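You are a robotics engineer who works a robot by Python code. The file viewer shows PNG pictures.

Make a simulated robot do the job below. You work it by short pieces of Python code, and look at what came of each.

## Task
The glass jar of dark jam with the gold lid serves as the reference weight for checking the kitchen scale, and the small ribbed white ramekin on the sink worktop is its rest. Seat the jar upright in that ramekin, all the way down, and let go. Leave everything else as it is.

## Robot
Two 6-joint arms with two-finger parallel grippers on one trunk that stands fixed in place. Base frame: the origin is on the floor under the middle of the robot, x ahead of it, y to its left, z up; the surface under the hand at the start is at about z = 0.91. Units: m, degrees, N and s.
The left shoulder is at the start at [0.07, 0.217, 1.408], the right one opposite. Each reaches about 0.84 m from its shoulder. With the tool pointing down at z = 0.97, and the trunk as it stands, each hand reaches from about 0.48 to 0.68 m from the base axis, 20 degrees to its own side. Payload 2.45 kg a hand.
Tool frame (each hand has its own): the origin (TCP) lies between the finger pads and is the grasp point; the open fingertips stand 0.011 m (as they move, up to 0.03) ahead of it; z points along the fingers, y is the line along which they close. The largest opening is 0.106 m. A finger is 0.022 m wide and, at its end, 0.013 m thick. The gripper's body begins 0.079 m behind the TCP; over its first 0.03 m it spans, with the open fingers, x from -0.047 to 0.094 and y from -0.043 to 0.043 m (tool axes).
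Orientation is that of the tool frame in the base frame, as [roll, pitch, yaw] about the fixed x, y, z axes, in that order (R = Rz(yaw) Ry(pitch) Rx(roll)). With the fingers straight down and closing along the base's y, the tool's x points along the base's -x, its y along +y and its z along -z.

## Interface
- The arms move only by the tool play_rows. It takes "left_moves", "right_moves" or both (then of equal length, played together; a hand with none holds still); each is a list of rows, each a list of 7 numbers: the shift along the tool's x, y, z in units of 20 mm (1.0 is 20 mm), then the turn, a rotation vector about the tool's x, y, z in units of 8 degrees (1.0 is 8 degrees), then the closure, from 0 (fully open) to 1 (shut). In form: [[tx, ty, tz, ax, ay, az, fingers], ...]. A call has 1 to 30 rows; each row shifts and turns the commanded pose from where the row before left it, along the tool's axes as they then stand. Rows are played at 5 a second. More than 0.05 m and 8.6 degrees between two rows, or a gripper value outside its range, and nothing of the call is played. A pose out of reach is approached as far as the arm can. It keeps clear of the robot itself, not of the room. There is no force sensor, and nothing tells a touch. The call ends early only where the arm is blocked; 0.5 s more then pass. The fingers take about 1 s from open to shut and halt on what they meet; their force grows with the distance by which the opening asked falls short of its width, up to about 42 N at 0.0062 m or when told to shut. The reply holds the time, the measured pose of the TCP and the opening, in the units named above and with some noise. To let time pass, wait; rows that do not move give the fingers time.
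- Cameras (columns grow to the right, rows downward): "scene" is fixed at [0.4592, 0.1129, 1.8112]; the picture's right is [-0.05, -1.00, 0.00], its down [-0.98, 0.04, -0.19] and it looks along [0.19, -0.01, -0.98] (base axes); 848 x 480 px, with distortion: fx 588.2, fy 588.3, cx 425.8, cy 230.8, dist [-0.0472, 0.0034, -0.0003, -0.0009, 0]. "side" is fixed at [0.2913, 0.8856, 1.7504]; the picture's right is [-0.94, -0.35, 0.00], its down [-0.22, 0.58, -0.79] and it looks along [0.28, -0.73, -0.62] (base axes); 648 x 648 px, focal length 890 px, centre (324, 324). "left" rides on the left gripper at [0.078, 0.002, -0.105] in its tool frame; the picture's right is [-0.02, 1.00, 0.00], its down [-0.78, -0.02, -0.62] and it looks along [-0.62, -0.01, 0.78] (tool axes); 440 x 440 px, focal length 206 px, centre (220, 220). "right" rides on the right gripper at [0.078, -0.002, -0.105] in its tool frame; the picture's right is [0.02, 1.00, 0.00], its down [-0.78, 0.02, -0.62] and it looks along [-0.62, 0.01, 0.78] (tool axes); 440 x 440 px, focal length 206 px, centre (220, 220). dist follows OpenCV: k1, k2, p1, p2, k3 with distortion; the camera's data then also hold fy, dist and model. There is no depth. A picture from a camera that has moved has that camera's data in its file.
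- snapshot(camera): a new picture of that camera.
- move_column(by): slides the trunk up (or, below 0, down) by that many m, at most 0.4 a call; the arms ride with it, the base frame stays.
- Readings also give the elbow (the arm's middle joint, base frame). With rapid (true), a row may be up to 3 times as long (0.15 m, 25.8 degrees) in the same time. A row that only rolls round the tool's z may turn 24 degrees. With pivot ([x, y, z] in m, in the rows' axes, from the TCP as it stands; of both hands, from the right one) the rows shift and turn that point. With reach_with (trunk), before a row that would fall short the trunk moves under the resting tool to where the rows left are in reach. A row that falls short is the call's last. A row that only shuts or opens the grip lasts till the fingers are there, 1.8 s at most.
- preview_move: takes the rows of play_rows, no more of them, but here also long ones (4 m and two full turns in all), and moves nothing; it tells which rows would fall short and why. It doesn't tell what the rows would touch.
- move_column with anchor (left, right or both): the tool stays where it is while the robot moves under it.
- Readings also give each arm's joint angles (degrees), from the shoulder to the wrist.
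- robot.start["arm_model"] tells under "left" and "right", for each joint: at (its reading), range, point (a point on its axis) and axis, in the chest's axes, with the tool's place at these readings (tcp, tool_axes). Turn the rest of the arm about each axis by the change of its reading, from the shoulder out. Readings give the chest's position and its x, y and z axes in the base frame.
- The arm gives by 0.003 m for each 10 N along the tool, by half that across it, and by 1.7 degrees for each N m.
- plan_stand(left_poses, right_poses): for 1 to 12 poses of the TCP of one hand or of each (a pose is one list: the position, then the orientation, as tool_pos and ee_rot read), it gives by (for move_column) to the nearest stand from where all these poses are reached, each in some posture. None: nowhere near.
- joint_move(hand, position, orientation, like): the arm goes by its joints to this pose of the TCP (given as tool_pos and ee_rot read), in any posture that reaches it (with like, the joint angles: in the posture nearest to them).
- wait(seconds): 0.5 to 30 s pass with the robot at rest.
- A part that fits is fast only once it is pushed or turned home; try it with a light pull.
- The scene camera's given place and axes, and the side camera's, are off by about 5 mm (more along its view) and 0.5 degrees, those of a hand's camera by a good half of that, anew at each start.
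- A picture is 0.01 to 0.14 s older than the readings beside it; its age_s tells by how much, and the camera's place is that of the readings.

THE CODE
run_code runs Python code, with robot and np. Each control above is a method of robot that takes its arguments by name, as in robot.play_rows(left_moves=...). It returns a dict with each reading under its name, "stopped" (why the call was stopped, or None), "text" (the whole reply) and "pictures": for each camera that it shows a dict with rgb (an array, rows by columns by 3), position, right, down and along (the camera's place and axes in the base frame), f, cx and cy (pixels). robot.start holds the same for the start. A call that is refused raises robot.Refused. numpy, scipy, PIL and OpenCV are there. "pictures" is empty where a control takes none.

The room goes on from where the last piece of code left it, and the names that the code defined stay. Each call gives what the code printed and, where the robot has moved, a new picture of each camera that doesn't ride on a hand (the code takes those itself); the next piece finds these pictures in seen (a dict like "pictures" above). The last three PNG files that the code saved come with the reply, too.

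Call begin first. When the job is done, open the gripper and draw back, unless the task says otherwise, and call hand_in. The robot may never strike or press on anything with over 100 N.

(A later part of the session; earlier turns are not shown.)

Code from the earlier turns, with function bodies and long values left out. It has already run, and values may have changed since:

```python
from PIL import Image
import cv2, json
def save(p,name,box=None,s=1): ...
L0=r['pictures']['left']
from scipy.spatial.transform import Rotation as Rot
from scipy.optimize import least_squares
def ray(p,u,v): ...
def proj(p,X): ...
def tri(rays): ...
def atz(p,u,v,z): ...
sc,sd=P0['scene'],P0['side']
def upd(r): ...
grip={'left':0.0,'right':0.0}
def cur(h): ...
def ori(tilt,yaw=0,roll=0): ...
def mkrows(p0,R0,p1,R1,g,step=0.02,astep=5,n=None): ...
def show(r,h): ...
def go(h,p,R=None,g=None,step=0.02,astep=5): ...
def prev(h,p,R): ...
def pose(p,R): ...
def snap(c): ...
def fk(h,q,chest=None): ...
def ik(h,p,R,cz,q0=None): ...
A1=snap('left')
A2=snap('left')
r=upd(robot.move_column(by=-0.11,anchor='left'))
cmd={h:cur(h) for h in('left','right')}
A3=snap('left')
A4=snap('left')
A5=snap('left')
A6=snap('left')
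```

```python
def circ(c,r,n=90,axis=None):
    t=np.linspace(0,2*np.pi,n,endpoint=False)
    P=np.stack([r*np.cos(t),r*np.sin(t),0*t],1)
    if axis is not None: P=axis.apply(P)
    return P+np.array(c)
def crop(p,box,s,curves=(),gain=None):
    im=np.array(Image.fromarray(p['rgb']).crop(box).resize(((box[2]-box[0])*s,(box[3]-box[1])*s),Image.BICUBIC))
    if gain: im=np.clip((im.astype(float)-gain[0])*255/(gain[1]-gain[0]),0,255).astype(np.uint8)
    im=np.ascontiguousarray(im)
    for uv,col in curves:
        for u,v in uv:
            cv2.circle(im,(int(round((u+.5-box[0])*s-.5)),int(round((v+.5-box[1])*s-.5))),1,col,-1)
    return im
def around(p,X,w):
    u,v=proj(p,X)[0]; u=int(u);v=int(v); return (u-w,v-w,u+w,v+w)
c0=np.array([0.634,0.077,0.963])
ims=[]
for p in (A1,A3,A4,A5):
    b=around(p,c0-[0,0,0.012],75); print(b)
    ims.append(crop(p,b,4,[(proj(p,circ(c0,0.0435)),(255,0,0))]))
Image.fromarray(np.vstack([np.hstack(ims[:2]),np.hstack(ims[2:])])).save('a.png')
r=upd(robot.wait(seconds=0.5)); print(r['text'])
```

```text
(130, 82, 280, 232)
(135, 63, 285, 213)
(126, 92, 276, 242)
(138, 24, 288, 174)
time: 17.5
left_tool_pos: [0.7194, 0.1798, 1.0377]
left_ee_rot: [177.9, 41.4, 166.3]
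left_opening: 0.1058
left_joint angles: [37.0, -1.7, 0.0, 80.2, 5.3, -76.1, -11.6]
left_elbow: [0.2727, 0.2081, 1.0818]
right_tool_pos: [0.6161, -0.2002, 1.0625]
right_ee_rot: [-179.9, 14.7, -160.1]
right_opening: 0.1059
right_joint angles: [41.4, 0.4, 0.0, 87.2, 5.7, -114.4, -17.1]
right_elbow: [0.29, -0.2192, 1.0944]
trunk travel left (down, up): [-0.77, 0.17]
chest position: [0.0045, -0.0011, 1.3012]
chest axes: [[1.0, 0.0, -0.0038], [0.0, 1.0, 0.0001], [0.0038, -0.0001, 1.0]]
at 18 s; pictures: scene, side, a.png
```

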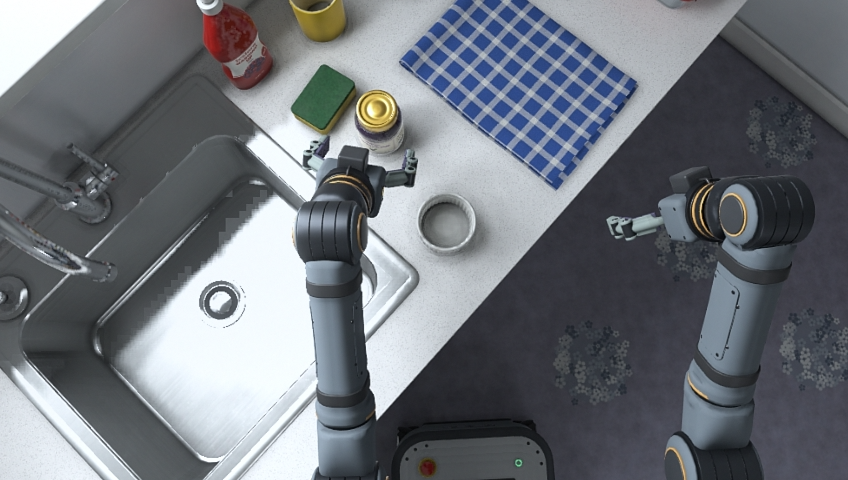

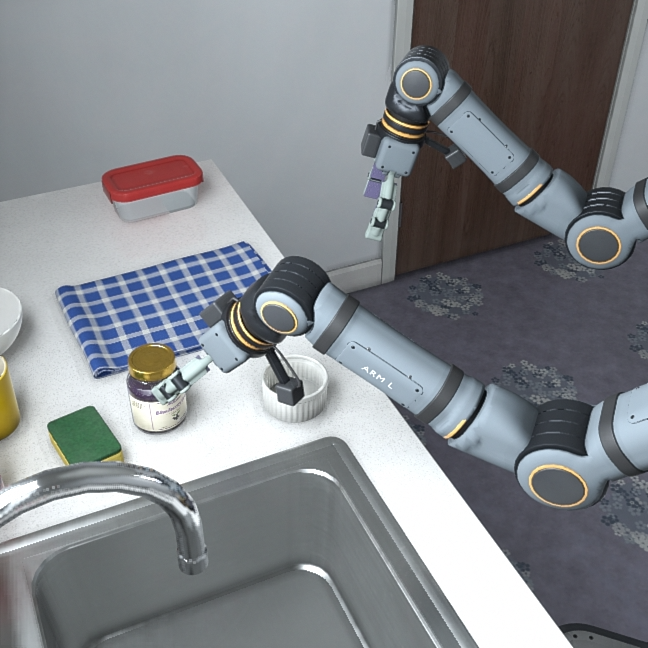

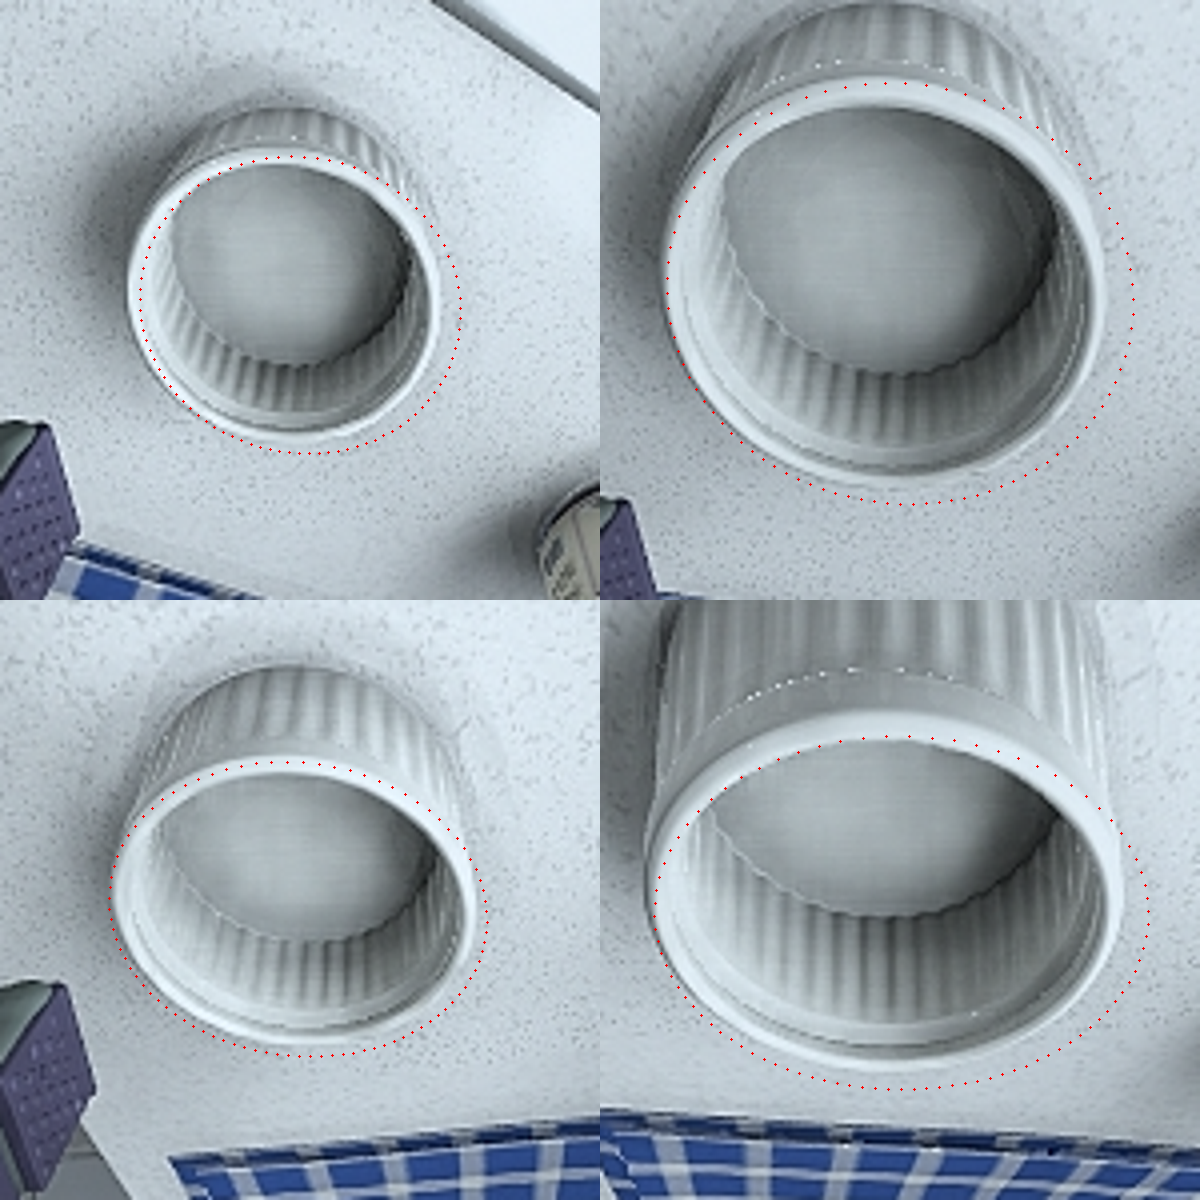

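```python
def camR(p): return np.stack([p['right'],p['down'],p['along']],1)
def adj(p,x):
    q=dict(p); U,_,Vt=np.linalg.svd(camR(p)); R=U@Vt
    q['position']=np.array(p['position'])+R@x[:3]
    R=R@Rot.from_rotvec(x[3:6]).as_matrix()
    q['right'],q['down'],q['along']=R.T
    return q
X0,Y0,RES,NX,NY=0.48,-0.08,0.001,440,400
def ortho(p,z):
    gx,gy=np.meshgrid(X0+RES*np.arange(NX),Y0+RES*np.arange(NY))
    P=np.stack([gx.ravel(),gy.ravel(),np.full(gx.size,z)],1)
    uv=proj(p,P).astype(np.float32)
    uv[((P-p['position'])@p['along'])<0.02]=-10
    return cv2.remap(p['rgb'],uv[:,0].reshape(NY,NX),uv[:,1].reshape(NY,NX),cv2.INTER_CUBIC)
LV=[L0,A1,A2,A3,A4,A5,A6]
O=[ortho(p,0.915) for p in LV]+[ortho(sc,0.915)]
Image.fromarray(np.vstack([np.hstack(O[:4]),np.hstack(O[4:])])).save('a.png')
```

```text
at 18 s; pictures: a.png
```

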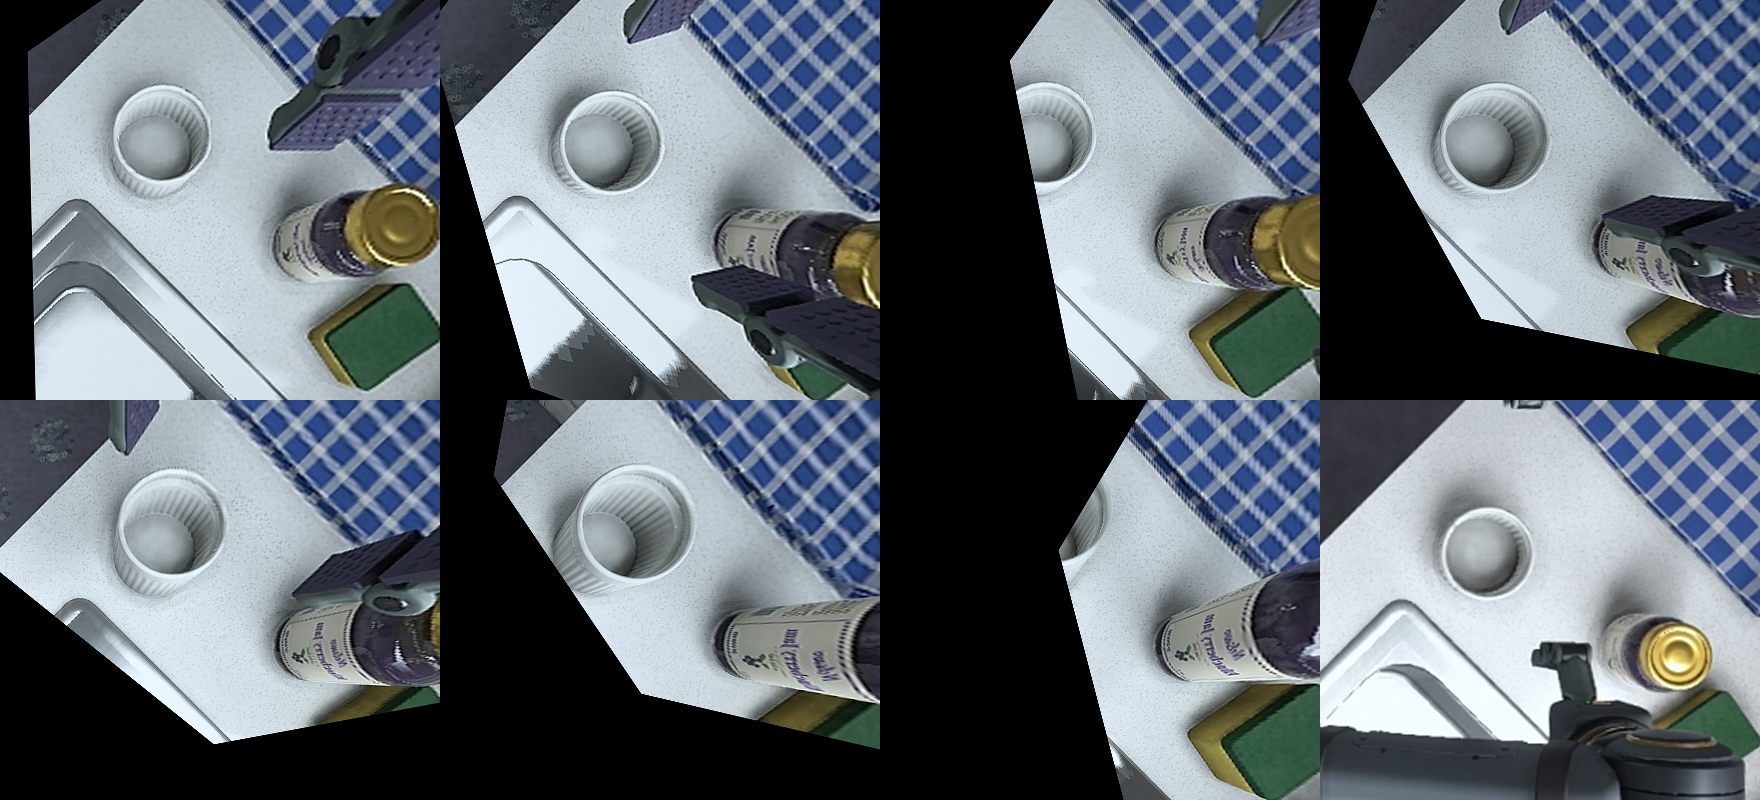

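```python
def hp(im):
    g=cv2.cvtColor(im,cv2.COLOR_RGB2GRAY).astype(np.float32)
    return cv2.GaussianBlur(g,(0,0),0.8)-cv2.GaussianBlur(g,(0,0),3)
def valid(im,H):
    g=im.astype(int); m=(g.min(2)>135)&(np.ptp(g,axis=2)<30)&(np.abs(H)<14)
    gx,gy=np.meshgrid(X0+RES*np.arange(NX),Y0+RES*np.arange(NY))
    m&=np.hypot(gx-0.642,gy-0.065)>0.062
    m&=(gy-0.118)<(gx-0.575)+0 if False else ~((gy>0.11)&(gy-0.10>(gx-0.565)))
    return m
def matches(V,z,S=9,W=16,th=0.45):
    O=[ortho(p,z) for p in V]; H=[hp(o) for o in O]; M=[valid(o,h) for o,h in zip(O,H)]
    out=[]
    for i in range(len(V)):
        for j in range(i+1,len(V)):
            for cy in range(W+S,NY-W-S,14):
                for cx in range(W+S,NX-W-S,14):
                    if M[i][cy-W:cy+W+1,cx-W:cx+W+1].mean()<0.97 or M[j][cy-W:cy+W+1,cx-W:cx+W+1].mean()<0.97: continue
                    c=cv2.matchTemplate(H[j][cy-W-S:cy+W+S+1,cx-W-S:cx+W+S+1],H[i][cy-W:cy+W+1,cx-W:cx+W+1],cv2.TM_CCOEFF_NORMED)
                    a,b=np.unravel_index(c.argmax(),c.shape)
                    if c[a,b]<th or a in(0,2*S) or b in(0,2*S): continue
                    da=.5*(c[a-1,b]-c[a+1,b])/(c[a-1,b]-2*c[a,b]+c[a+1,b]); db=.5*(c[a,b-1]-c[a,b+1])/(c[a,b-1]-2*c[a,b]+c[a,b+1])
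                    Pi=[X0+RES*cx,Y0+RES*cy,z]; Pj=[X0+RES*(cx+b-S+db),Y0+RES*(cy+a-S+da),z]
                    out.append((i,j,*proj(V[i],Pi)[0],*proj(V[j],Pj)[0],c[a,b]))
    return np.array(out)
Mt=matches(LV,0.915)
from collections import Counter
print(Counter([(int(m[0]),int(m[1])) for m in Mt]))
def backz(p,uv,z):
    d=((uv[:,0]-p['cx'])/p['f'])[:,None]*p['right']+((uv[:,1]-p['cy'])/p['f'])[:,None]*p['down']+p['along']
    return p['position']+d*((z-p['position'][2])/d[:,2])[:,None]
def res(x,Mt,V0):
    n=len(V0); V=[adj(p,x[:6]+x[7+6*k:13+6*k]) for k,p in enumerate(V0)]
    A=np.zeros((len(Mt),3));B=A.copy()
    for k,p in enumerate(V):
        m=Mt[:,0]==k; A[m]=backz(p,Mt[m,2:4],x[6]); m=Mt[:,1]==k; B[m]=backz(p,Mt[m,4:6],x[6])
    pr=x[7:].reshape(n,6)/np.r_[[0.0004]*3,[0.0012]*3]
    return np.r_[((A-B)[:,:2]/0.0006).ravel(),x[:3]/0.003,x[3:6]/0.005,pr.ravel()]
x0=np.zeros(7+6*len(LV));x0[6]=0.915
s=least_squares(res,x0,args=(Mt,LV),loss='soft_l1',x_scale=0.001)
print(s.x[:3]*1000,np.degrees(s.x[3:6]),s.x[6]); print(np.median(np.abs(s.fun[:2*len(Mt)]))*0.6)
print((s.x[7:].reshape(-1,6)*np.r_[[1000]*3,[57.3]*3]).round(2))
print(np.sqrt(np.diag(np.linalg.inv(s.jac.T@s.jac)))[:7]*1000)
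```

```text
Counter({(2, 3): 79, (0, 1): 78, (0, 2): 78, (2, 4): 78, (0, 4): 77, (3, 4): 76, (0, 3): 75, (1, 3): 74, (1, 4): 72, (1, 2): 67, (2, 6): 62, (3, 6): 50, (4, 6): 49, (2, 5): 44, (0, 5): 42, (1, 5): 42, (3, 5): 42, (1, 6): 41, (4, 5): 41, (0, 6): 40, (5, 6): 31})
[-1.21219717  4.01155779 -1.97428657] [-0.0907712  -0.03912327 -0.00718223] 0.9127186459769431
0.06656938746257834
[[-0.43  0.18 -0.32  0.04 -0.03 -0.06]
 [ 0.64 -0.39  0.64  0.05  0.04  0.02]
 [ 0.37  0.19  0.37  0.03 -0.03 -0.07]
 [ 0.01  0.15 -0.69 -0.04  0.03  0.01]
 [ 0.13 -0.68  0.28 -0.09  0.03  0.04]
 [-0.1  -0.21  0.1  -0.01  0.    0.01]
 [-1.    1.03 -1.21 -0.01 -0.05  0.01]]
[1.01794468 1.01329939 0.87284249 1.46479042 1.96448946 1.32306105
 1.29944311]
at 18 s; pictures: none, as the robot has not moved
```

```python
xc=s.x.copy(); ZT=xc[6]
CV=[adj(p,xc[:6]+xc[7+6*k:13+6*k]) for k,p in enumerate(LV)]
def unc(pts,box,s,off=(0,0)):
    a=np.array(pts,float)-off; return (a+.5)/s-.5+np.array(box[:2])
rimpts={1:unc([(128,285),(283,150),(440,295),(295,440)],(130,82),4),
 3:unc([(664,275),(885,77),(1104,285),(900,480)],(135,63),4,(600,0)),
 4:unc([(111,895),(290,755),(476,905),(300,1046)],(126,92),4,(0,600)),
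 5:unc([(645,885),(885,710),(1124,890),(895,1071)],(138,24),4,(600,600))}
def fr(x,P):
    return np.concatenate([np.linalg.norm(backz(CV[k],uv,x[2])[:,:2]-x[:2],axis=1)-x[3] for k,uv in P.items()])*1000
f=least_squares(fr,[0.63,0.07,0.96,0.043],args=(rimpts,)); print(f.x,f.fun.round(1)); rim=f.x
flo={1:unc([(300,366),(200,315),(400,300)],(130,82),4),3:unc([(890,373),(760,290),(1030,290)],(135,63),4,(600,0)),4:unc([(305,942),(200,905),(410,895)],(126,92),4,(0,600)),5:unc([(885,917),(750,860),(1030,850)],(138,24),4,(600,600))}
f2=least_squares(lambda y:fr(np.r_[rim[:2],y],flo),[0.92,0.035]); print(f2.x,f2.fun.round(1))
ims=[]
for k in (3,4,5):
    p=CV[k]; b=around(p,rim[:3]-[0,0,0.012],75)
    ims.append(crop(p,b,4,[(proj(p,circ(rim[:3],rim[3])),(255,0,0)),(proj(p,circ([*rim[:2],f2.x[0]],f2.x[1])),(0,160,0))]))
Image.fromarray(np.hstack(ims)).save('a.png')
Image.fromarray(np.hstack([crop(CV[6],(170,80,270,220),7),crop(CV[2],(200,90,300,230),7)])).save('b.png')
```

```text
[0.6343321  0.07156517 0.95950309 0.0435551 ] [-0.1 -0.8 -0.4 -0.1 -0.6 -0.  -0.7 -1.6 -0.3  0.4  0.5  1.1  0.4  1.2
  0.2  0.9]
[0.92507019 0.03577567] [ 1.4  0.6  0.3  0.9 -1.  -1.1  0.4  2.2 -0.6 -0.9 -0.6 -1.5]
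at 18 s; pictures: a.png, b.png
```

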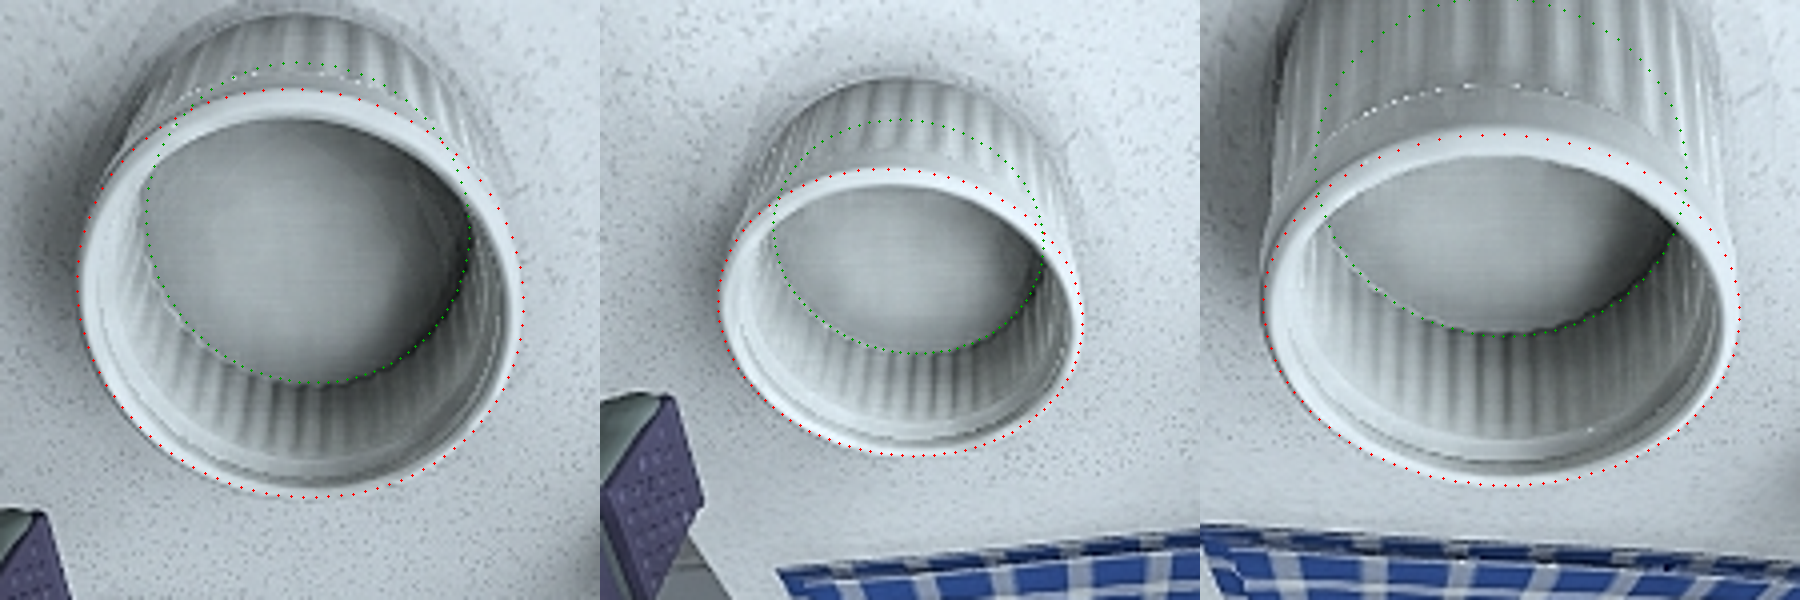

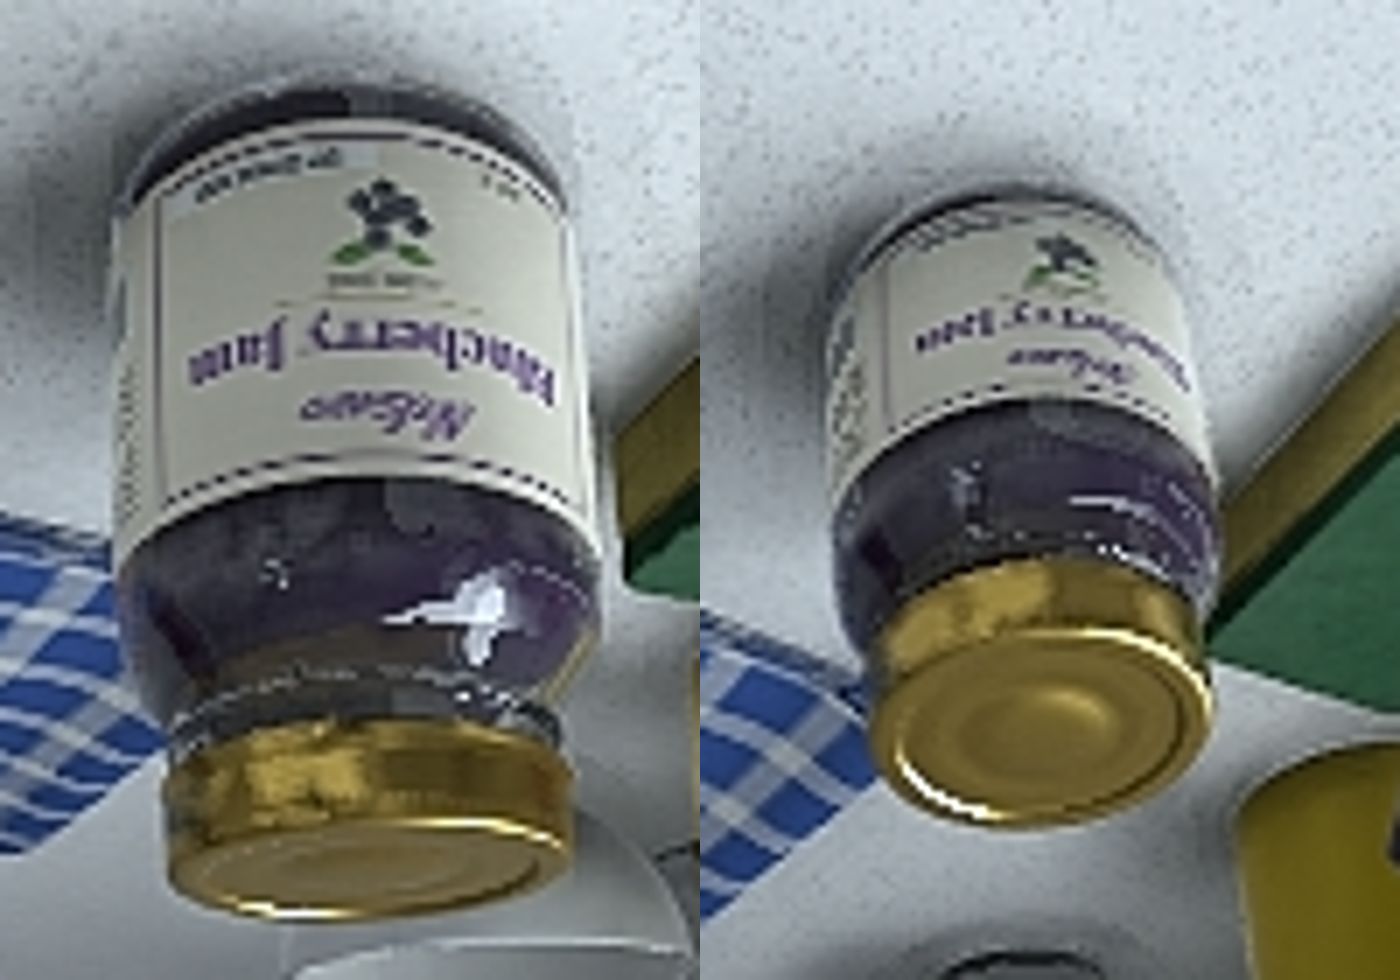

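```python
u6=lambda P:unc(P,(170,80),7); u2=lambda P:unc(P,(200,90),7,(700,0))
labtop={6:u6([(125,555),(200,510),(280,487),(380,478),(480,487),(560,520)]),2:u2([(850,485),(920,425),(1020,398),(1120,405),(1190,445)])}
labbot={6:u6([(135,205),(220,145),(350,118),(470,135),(550,190)]),2:u2([(900,232),(1020,197),(1130,222)])}
lid={6:u6([(168,865),(250,910),(370,918),(500,900),(572,850),(400,820)]),2:u2([(868,740),(930,812),(1030,826),(1150,790),(1212,710),(1060,630)])}
sil={6:u6([(110,250),(110,500),(572,250),(598,500)]),2:u2([(825,350),(830,500),(1190,320),(1218,480)])}
def pixd(p,uv,C):
    q=proj(p,C); return np.array([np.min(np.linalg.norm(q-a,axis=1)) for a in uv])
def cres(p,uv,c,r):
    P=backz(p,uv,c[2]); d=P[:,:2]-c[:2]; n=np.linalg.norm(d,axis=1)
    a=proj(p,np.c_[c[:2]+d/n[:,None]*r,np.full(len(d),c[2])]); t=np.c_[-d[:,1],d[:,0],0*n]/n[:,None]
    b=proj(p,np.c_[c[:2]+d/n[:,None]*r,np.full(len(d),c[2])]+t*1e-4)-a; b/=np.linalg.norm(b,axis=1)[:,None]
    e=uv-a; return e[:,0]*b[:,1]-e[:,1]*b[:,0]
def fj(x):
    o=[]
    for P,z,r in((labtop,x[3],x[2]),(labbot,x[4],x[2]),(lid,x[5],x[6])):
        for k,uv in P.items(): o+=list(cres(CV[k],uv,np.r_[x[:2],z],r))
    for k,uv in sil.items():
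        for u,v in uv:
            a,d=ray(CV[k],u,v); n=np.array([-d[1],d[0]])/np.hypot(*d[:2]); o.append((abs((x[:2]-a[:2])@n)-x[2])*1000)
    return np.array(o)
f=least_squares(fj,[0.79,0.16,0.034,0.97,0.925,1.01,0.028]); J=f.x; print(J.round(4),f.fun.round(1))
ims=[]
for k in (0,1,3,4,5,6):
    p=CV[k]; b=around(p,[*J[:2],0.965],70)
    ims.append(crop(p,b,4,[(proj(p,circ([*J[:2],J[3]],J[2],50)),(255,0,0)),(proj(p,circ([*J[:2],J[4]],J[2],50)),(0,160,0)),(proj(p,circ([*J[:2],J[5]],J[6],50)),(0,255,255))]))
Image.fromarray(np.vstack([np.hstack(ims[:3]),np.hstack(ims[3:])])).save('a.png')
```

```text
[0.7894 0.1634 0.0361 0.9761 0.9248 1.0178 0.0288] [-0.5  0.   0.   0.  -0.1  0.3  0.1 -0.1  0.2 -0.1 -0.   0.   0.3  0.3
 -0.2 -0.  -0.4 -0.  -0.6 -0.6  0.5  0.1  0.1 -0.5  0.5 -0.2 -0.3  0.
  0.5 -0.1  1.1 -0.4  0.1 -0.8  0.2  0.3 -0.6  0.4  0.2]
at 18 s; pictures: a.png
```

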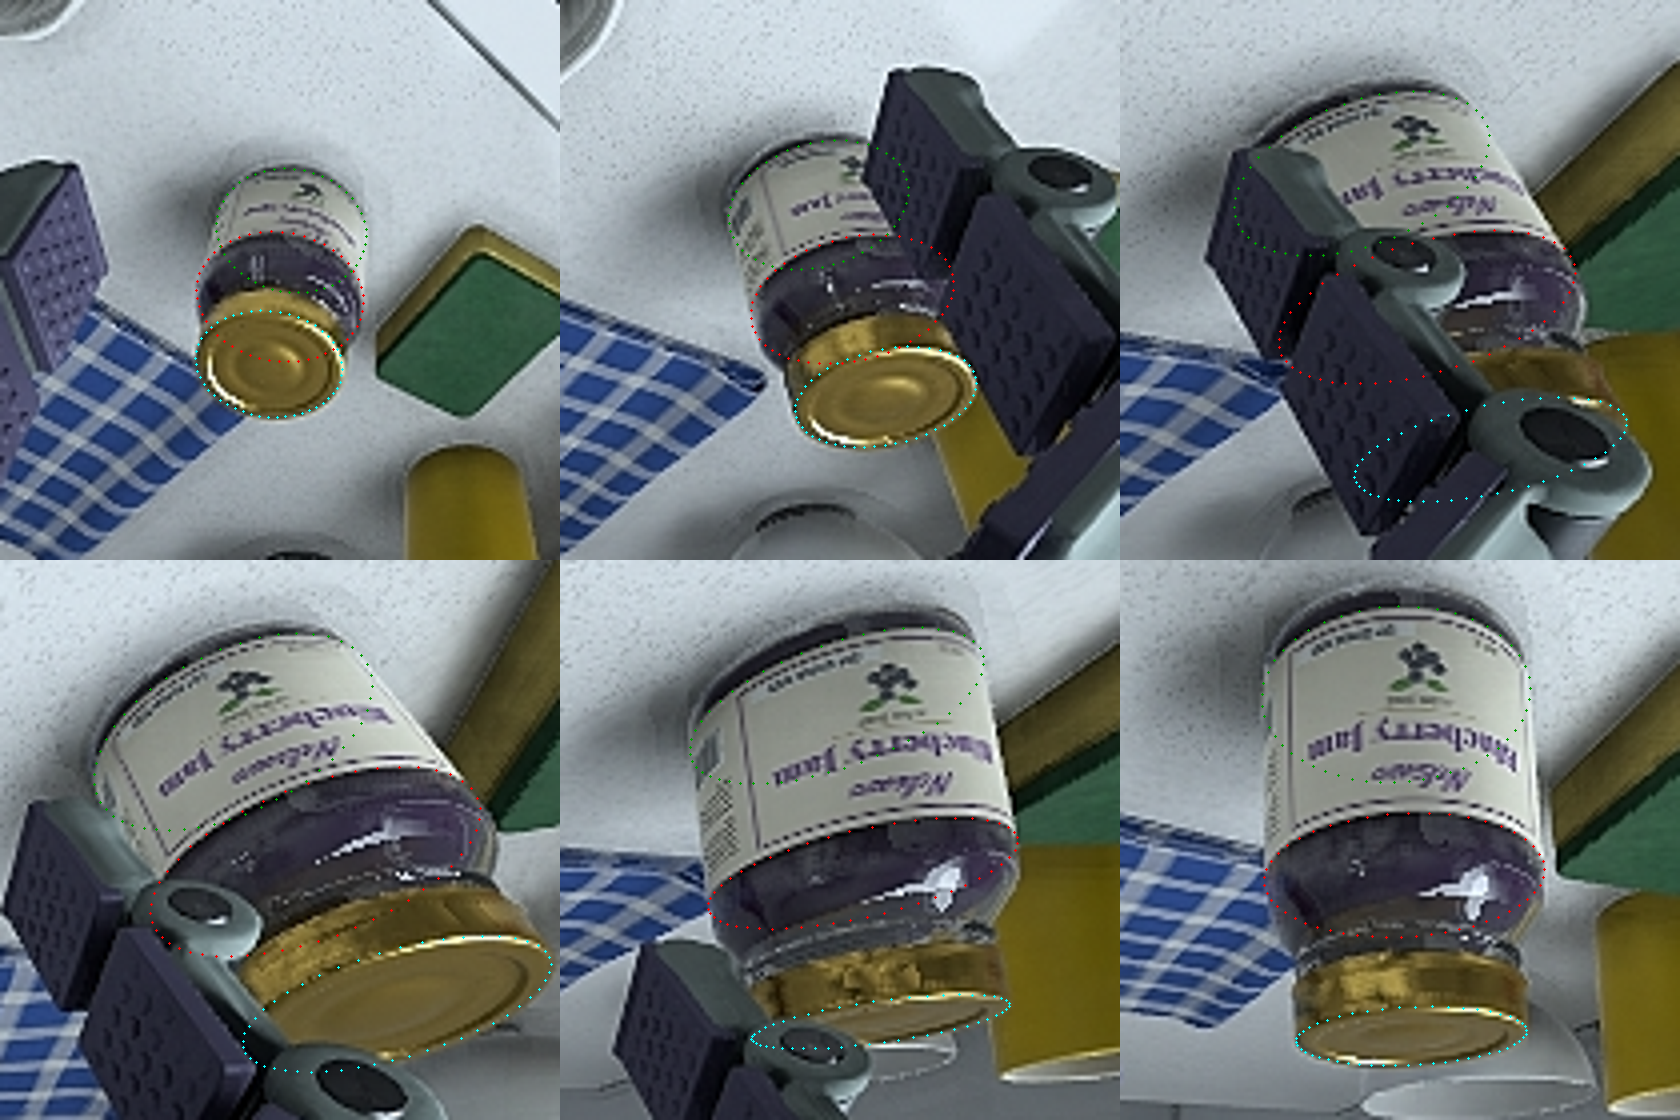

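```python
def extra(r):
    ks=('time','left_','right_','trunk travel','chest')
    t=[l for l in r['text'].split('\n') if not l.startswith(ks)]
    if t: print('  TEXT:',t)
def go(h,p,R=None,g=None,step=0.02,astep=4,sync=False,n=None):
    if sync: cmd[h]=cur(h)
    p0,R0=cmd[h]; p=np.array(p,float)
    if R is None:R=R0
    if g is not None: grip[h]=g
    rows=mkrows(p0,R0,p,R,grip[h],step,astep,n)
    for i in range(0,len(rows),30):
        r=upd(robot.play_rows(**{h+'_moves':rows[i:i+30]})); extra(r)
        if r['stopped']:
            print(r['text']); cmd[h]=cur(h); return r
    cmd[h]=(p,R)
    e=(cur(h)[0]-p)*1000; a=np.degrees((cur(h)[1]*R.inv()).as_rotvec())
    show(r,h); print('  err mm',e.round(1),'deg',a.round(2))
    if np.linalg.norm(e)>5 or np.linalg.norm(a)>1.5: cmd[h]=cur(h); print('  resync')
    return r
def setgrip(h,g,n=1):
    grip[h]=g; r=upd(robot.play_rows(**{h+'_moves':[[0,0,0,0,0,0,g]]*n})); extra(r); show(r,h); return r
go('left',[0.705,0.178,1.04],ori(45,-10),sync=True)
setgrip('left',0.32)
G1=snap('left'); save(G1,'a.png',(80,150,360,330),5)
```

```text
TEXT: ["left joints allow a turn about the tool's z of: [160.0, -180.0]"]
left stopped: None t 18.4 [0.7031, 0.1765, 1.0396] [179.7, 45.0, 169.7] open 0.1058 J [32.0, -2.0, 0.0, 87.2, 5.2, -74.4, -9.2] elbow [0.2537, 0.2054, 1.0636] chest [0.0044, 0.0001, 1.2985]
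  err mm [-1.9 -1.5 -0.4] deg [ 0.21 -0.04 -0.09]
  TEXT: ["left joints allow a turn about the tool's z of: [160.0, -180.0]"]
left stopped: None t 19.2 [0.7036, 0.1764, 1.0393] [179.9, 45.0, 169.7] open 0.072 J [32.0, -2.1, 0.0, 87.2, 5.2, -74.5, -9.2] elbow [0.2537, 0.2054, 1.0636] chest [0.0049, 0.0001, 1.2985]
at 19 s; pictures: scene, side, a.png
```

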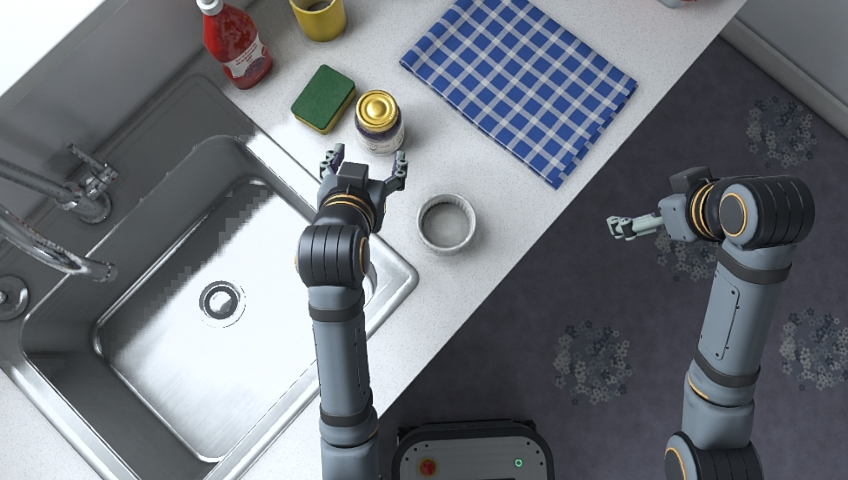

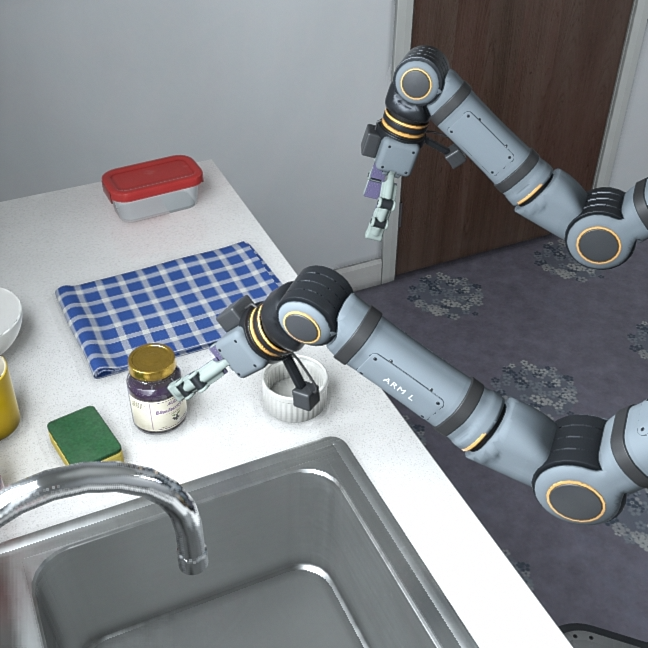

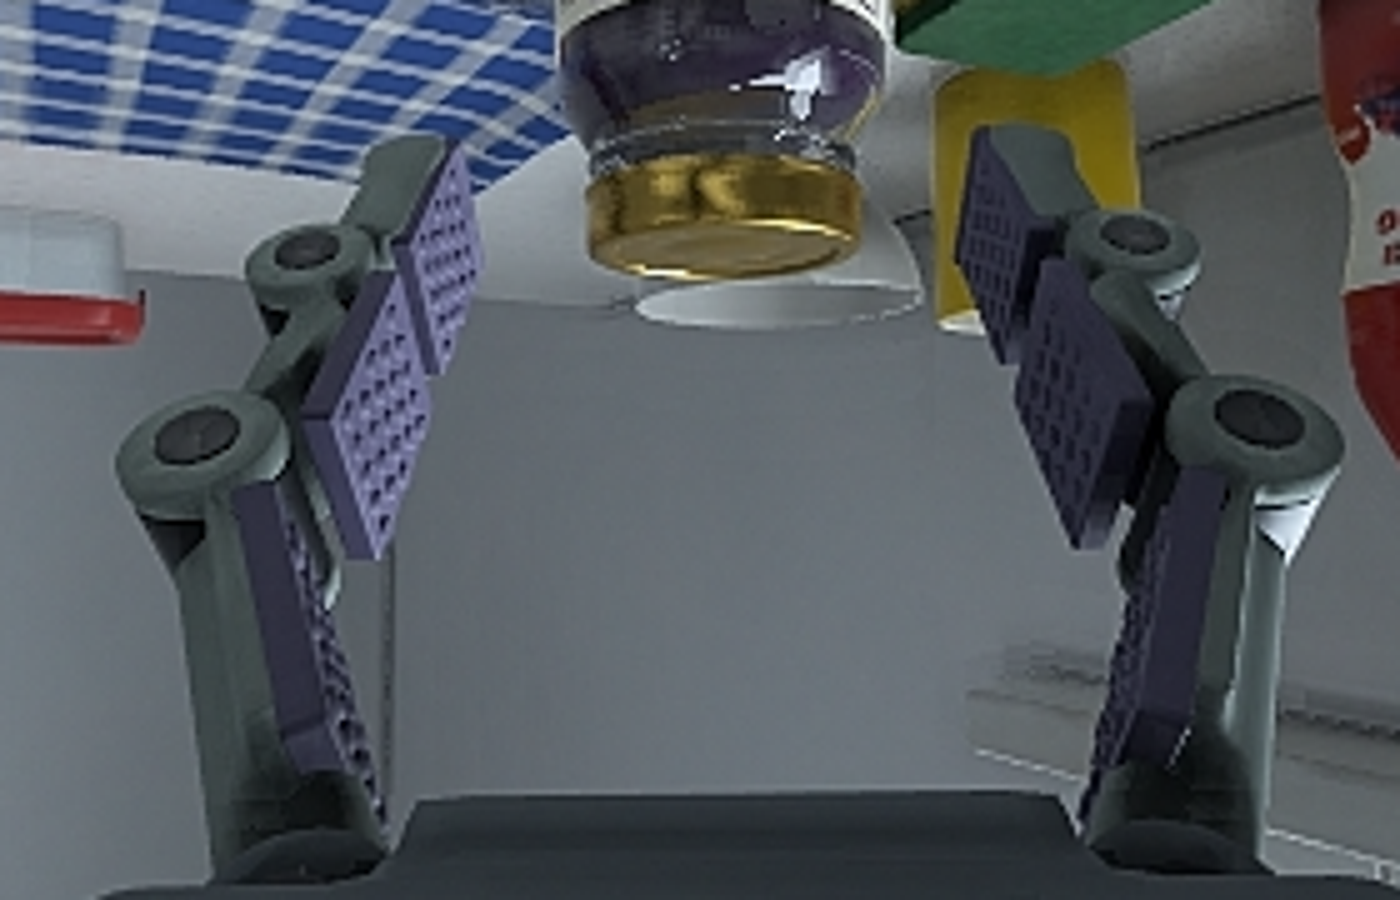

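```python
def toolcam(p):
    q=adj(p,xc[:6]); t,R=p['tool']; q['position']=R.inv().apply(q['position']-t)
    for k in('right','down','along'): q[k]=R.inv().apply(q[k])
    return q
T=toolcam(G1); print(T['position'])
pts={'tipnear':[(459,142),(978,135)],'tipfar':[(484,252),(955,255)],'d_near':[(410,245),(1032,230)],'d_far':[(445,370),(1002,360)],'m_near':[(330,420),(1122,405)],'m_far':[(377,558),(1074,545)]}
for k,v in pts.items():
    uv=unc(v,(80,150),5); o=[]
    for (u,w),y in zip(uv,(-0.036,0.036)):
        a,d=ray(T,u,w); o.append(a+d*(y-a[1])/d[1])
    print(k,(np.array(o)*1000).round(1).tolist())
setgrip('left',0.0)
prev('left',[0.785,0.1642,0.983],ori(45,-10))
prev('left',[0.785,0.1642,1.07],ori(45,-10))
prev('left',[0.63,0.074,0.99],ori(45,-30))
```

```text
[ 0.07464705  0.00151415 -0.10899106]
tipnear [[4.3, -36.0, 30.5], [12.8, 36.0, 12.4]]
tipfar [[-16.9, -36.0, 33.2], [-6.9, 36.0, 14.4]]
d_near [[6.3, -36.0, -0.9], [14.8, 36.0, -13.8]]
d_far [[-15.6, -36.0, 1.3], [-4.1, 36.0, -12.8]]
m_near [[7.9, -36.0, -34.8], [15.8, 36.0, -43.4]]
m_far [[-12.7, -36.0, -34.6], [-3.1, 36.0, -42.6]]
  TEXT: ["left joints allow a turn about the tool's z of: [160.0, -180.0]"]
left stopped: None t 19.9 [0.7045, 0.1776, 1.0393] [179.9, 45.0, 169.7] open 0.1058 J [32.1, -2.1, 0.0, 87.0, 5.2, -74.5, -9.2] elbow [0.2537, 0.2054, 1.0636] chest [0.0048, 0.0001, 1.2985]
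every row is in reach
every row is in reach
left hand would fall short: row 5 (row 5: the arm would meet the robot's body; short by 0.028 m and 4.0 degrees; the last pose is in reach with the trunk moved by 0.15 m; with reach_with the robot looks for a place from which the rows are in reach)
at 20 s; pictures: scene, side
```

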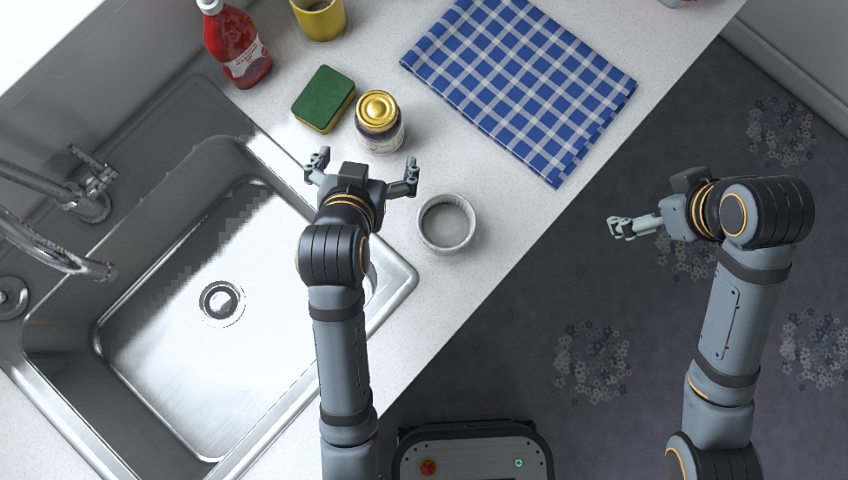

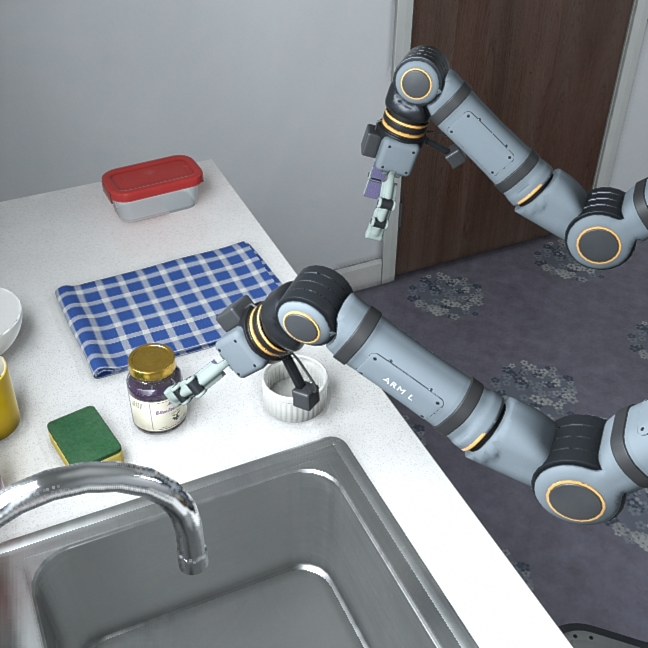

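```python
for t in (40,45):
  for yaw in (-35,-45,-55):
    for z in (0.98,1.06):
        print(t,yaw,z,end=': '); prev('left',[0.63,0.076,z],ori(t,yaw))
# finger symmetry as a further constraint
pairs=[unc(v,(80,150),5) for v in pts.values()]
def fres(x):
    q=adj(G1,x[:6]); t,R=G1['tool']; q['position']=R.inv().apply(q['position']-t)
    for k in('right','down','along'): q[k]=R.inv().apply(q[k])
    o=[]
    for uv in pairs:
        a,d=ray(q,*uv[0]); b,e=ray(q,*uv[1]); m=np.array([1,-1,1])
        X,_=tri([(a,d),(b*m,e*m)])
        o.append(((proj(q,X)[0]-uv[0]),(proj(q,X*m)[0]-uv[1]),X))
    return o
print([ (a.round(1),b.round(1),(X*1000).round(1)) for a,b,X in fres(xc)])
```

```text
40 -35 0.98: left hand would fall short: row 5 (row 5: the arm would meet the robot's body; short by 0.006 m and 1.0 degrees; the last pose is in reach with the trunk moved by -0.05 m; with reach_with the robot looks for a place from which the rows are in reach)
40 -35 1.06: every row is in reach
40 -45 0.98: every row is in reach
40 -45 1.06: every row is in reach
40 -55 0.98: every row is in reach
40 -55 1.06: every row is in reach
45 -35 0.98: left hand would fall short: row 5 (row 5: the arm would meet the robot's body; short by 0.004 m and 1.0 degrees; the last pose is in reach with the trunk moved by -0.05 m; with reach_with the robot looks for a place from which the rows are in reach)
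45 -35 1.06: every row is in reach
45 -45 0.98: every row is in reach
45 -45 1.06: every row is in reach
45 -55 0.98: every row is in reach
45 -55 1.06: every row is in reach
[(array([0.2, 0.4]), array([ 0.1, -0.4]), array([ 171.1,   52.6, -299.4])), (array([1.4, 1.2]), array([ 1.4, -1.3]), array([ 141.6,   27.9, -211.7])), (array([ 0. , -0.2]), array([0. , 0.2]), array([ 191.6,   65.8, -294.4])), (array([0., 0.]), array([ 0., -0.]), array([ 209.8,   57.7, -274.1])), (array([ 0. , -0.1]), array([0. , 0.1]), array([ 205.9,   75.3, -255. ])), (array([ 0. , -0.2]), array([0. , 0.2]), array([ 298.1,   97.5, -299.6]))]
at 20 s; pictures: scene, side
```

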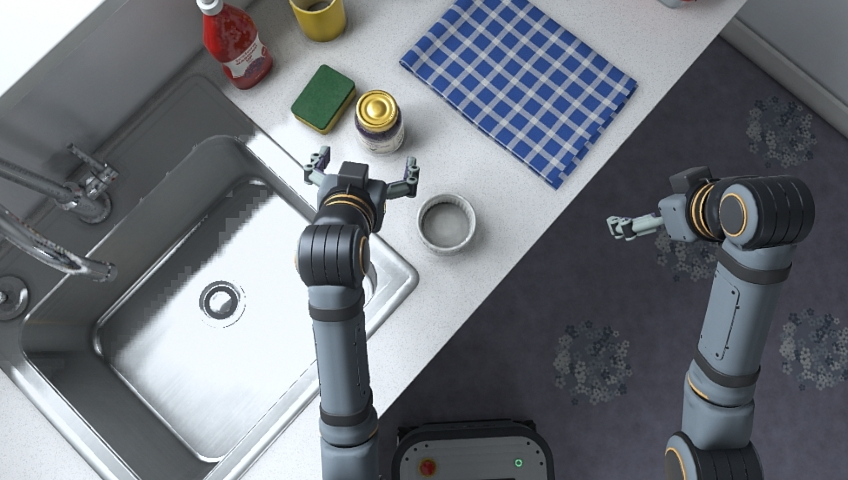

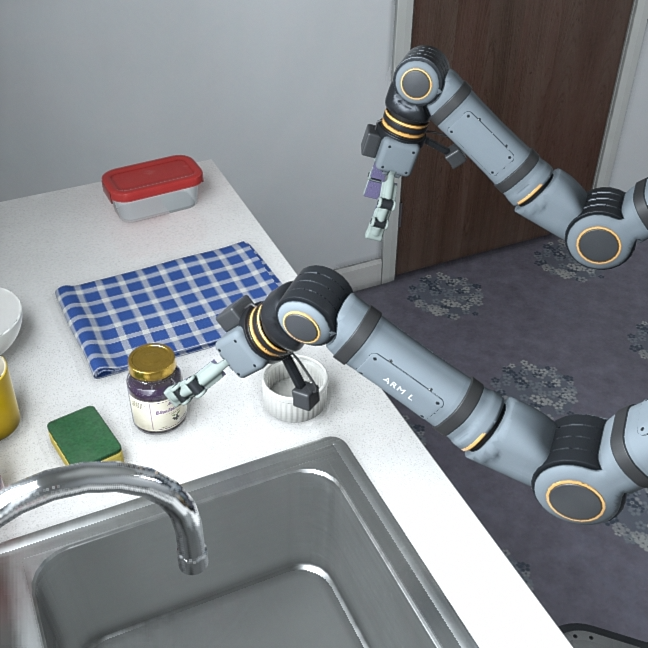

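```python
def padpts(x):
    q=adj(G1,x[:6]); t,R=G1['tool']; q['position']=R.inv().apply(q['position']-t)
    for k in('right','down','along'): q[k]=R.inv().apply(q[k])
    o=[]
    for uv in pairs:
        oo=[]
        for (u,w),y in zip(uv,(-0.036,0.036)):
            a,d=ray(q,u,w); oo.append(a+d*(y-a[1])/d[1])
        o.append(oo)
    return np.array(o)
def res2(x,Mt,V):
    P=padpts(x); return np.r_[res(x,Mt,V),((P[:,0]-P[:,1])[:,[0,2]]/0.003).ravel()]
s2=least_squares(res2,xc,args=(Mt,LV),loss='soft_l1',x_scale=0.001)
print(s2.x[:3]*1000,np.degrees(s2.x[3:6]),s2.x[6]); print((padpts(s2.x)*1000).round(1).tolist())
print((s2.x[7:].reshape(-1,6)*np.r_[[1000]*3,[57.3]*3]).round(2))
xc=s2.x.copy(); ZT=xc[6]
CV=[adj(p,xc[:6]+xc[7+6*k:13+6*k]) for k,p in enumerate(LV)]
J=least_squares(fj,J).x; rim=least_squares(fr,rim,args=(rimpts,)).x; print(J.round(4),rim.round(4))
print(toolcam(G1)['position'])
```

```text
[-3.40610675  3.34293625 -1.5909671 ] [-0.04801973 -0.08771909  0.00636175] 0.9115871099560404
[[[9.1, -36.0, 22.7], [9.1, 36.0, 21.3]], [[-10.8, -36.0, 25.2], [-12.0, 36.0, 23.5]], [[10.9, -36.0, -6.7], [11.2, 36.0, -6.8]], [[-9.6, -36.0, -4.7], [-9.0, 36.0, -5.6]], [[12.4, -36.0, -38.5], [12.3, 36.0, -38.3]], [[-7.0, -36.0, -38.4], [-7.9, 36.0, -37.4]]]
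[[-0.18  0.03 -0.47  0.06 -0.02 -0.03]
 [ 0.64 -0.39  0.63  0.06  0.05  0.04]
 [ 0.43  0.08  0.11  0.06 -0.02 -0.06]
 [-0.01  0.26 -0.41 -0.04  0.03  0.02]
 [ 0.38 -0.14  1.2  -0.12  0.03  0.05]
 [-0.14 -0.3   0.14 -0.03  0.   -0.  ]
 [-0.96  0.84 -1.82 -0.02 -0.06 -0.  ]]
[0.7886 0.1612 0.0361 0.975  0.9236 1.0167 0.0288] [0.6334 0.0694 0.9584 0.0436]
[ 0.07498088 -0.00067104 -0.10826943]
at 20 s; pictures: none, as the robot has not moved
```

```python
Rg=ori(45,-10); zt=Rg.apply([0,0,1])
pg=np.array([J[0],J[1],0.9785])-0.010*zt; print(pg)
go('left',pg-0.025*zt,Rg,step=0.012,sync=True)
def lview():
    p=snap('left'); return adj(p,xc[:6])
def jarcurves(p,c=None,axis=None):
    c=np.array([J[0],J[1],ZT]) if c is None else c
    axis=axis or Rot.identity()
    return [(proj(p,circ(c+axis.apply([0,0,z-ZT]),r,60,axis)),col) for z,r,col in((J[3],J[2],(255,0,0)),(J[4],J[2],(0,200,0)),(J[5],J[6],(0,255,255)))]
B1=lview(); Image.fromarray(crop(B1,(80,60,360,340),4,jarcurves(B1))).save('a.png')
```

```text
[0.78164534 0.16243288 0.98557107]
  TEXT: ["left joints allow a turn about the tool's z of: [160.0, -180.0]"]
left stopped: None t 21.8 [0.7649, 0.1664, 1.003] [179.8, 45.3, 170.1] open 0.1058 J [41.9, -3.1, 0.0, 63.9, 4.2, -60.9, -9.2] elbow [0.2921, 0.1991, 1.1009] chest [0.0049, 0.0001, 1.2985]
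  err mm [ 0.7  0.9 -0.2] deg [ 0.09 -0.32  0.24]
at 22 s; pictures: scene, side, a.png
```

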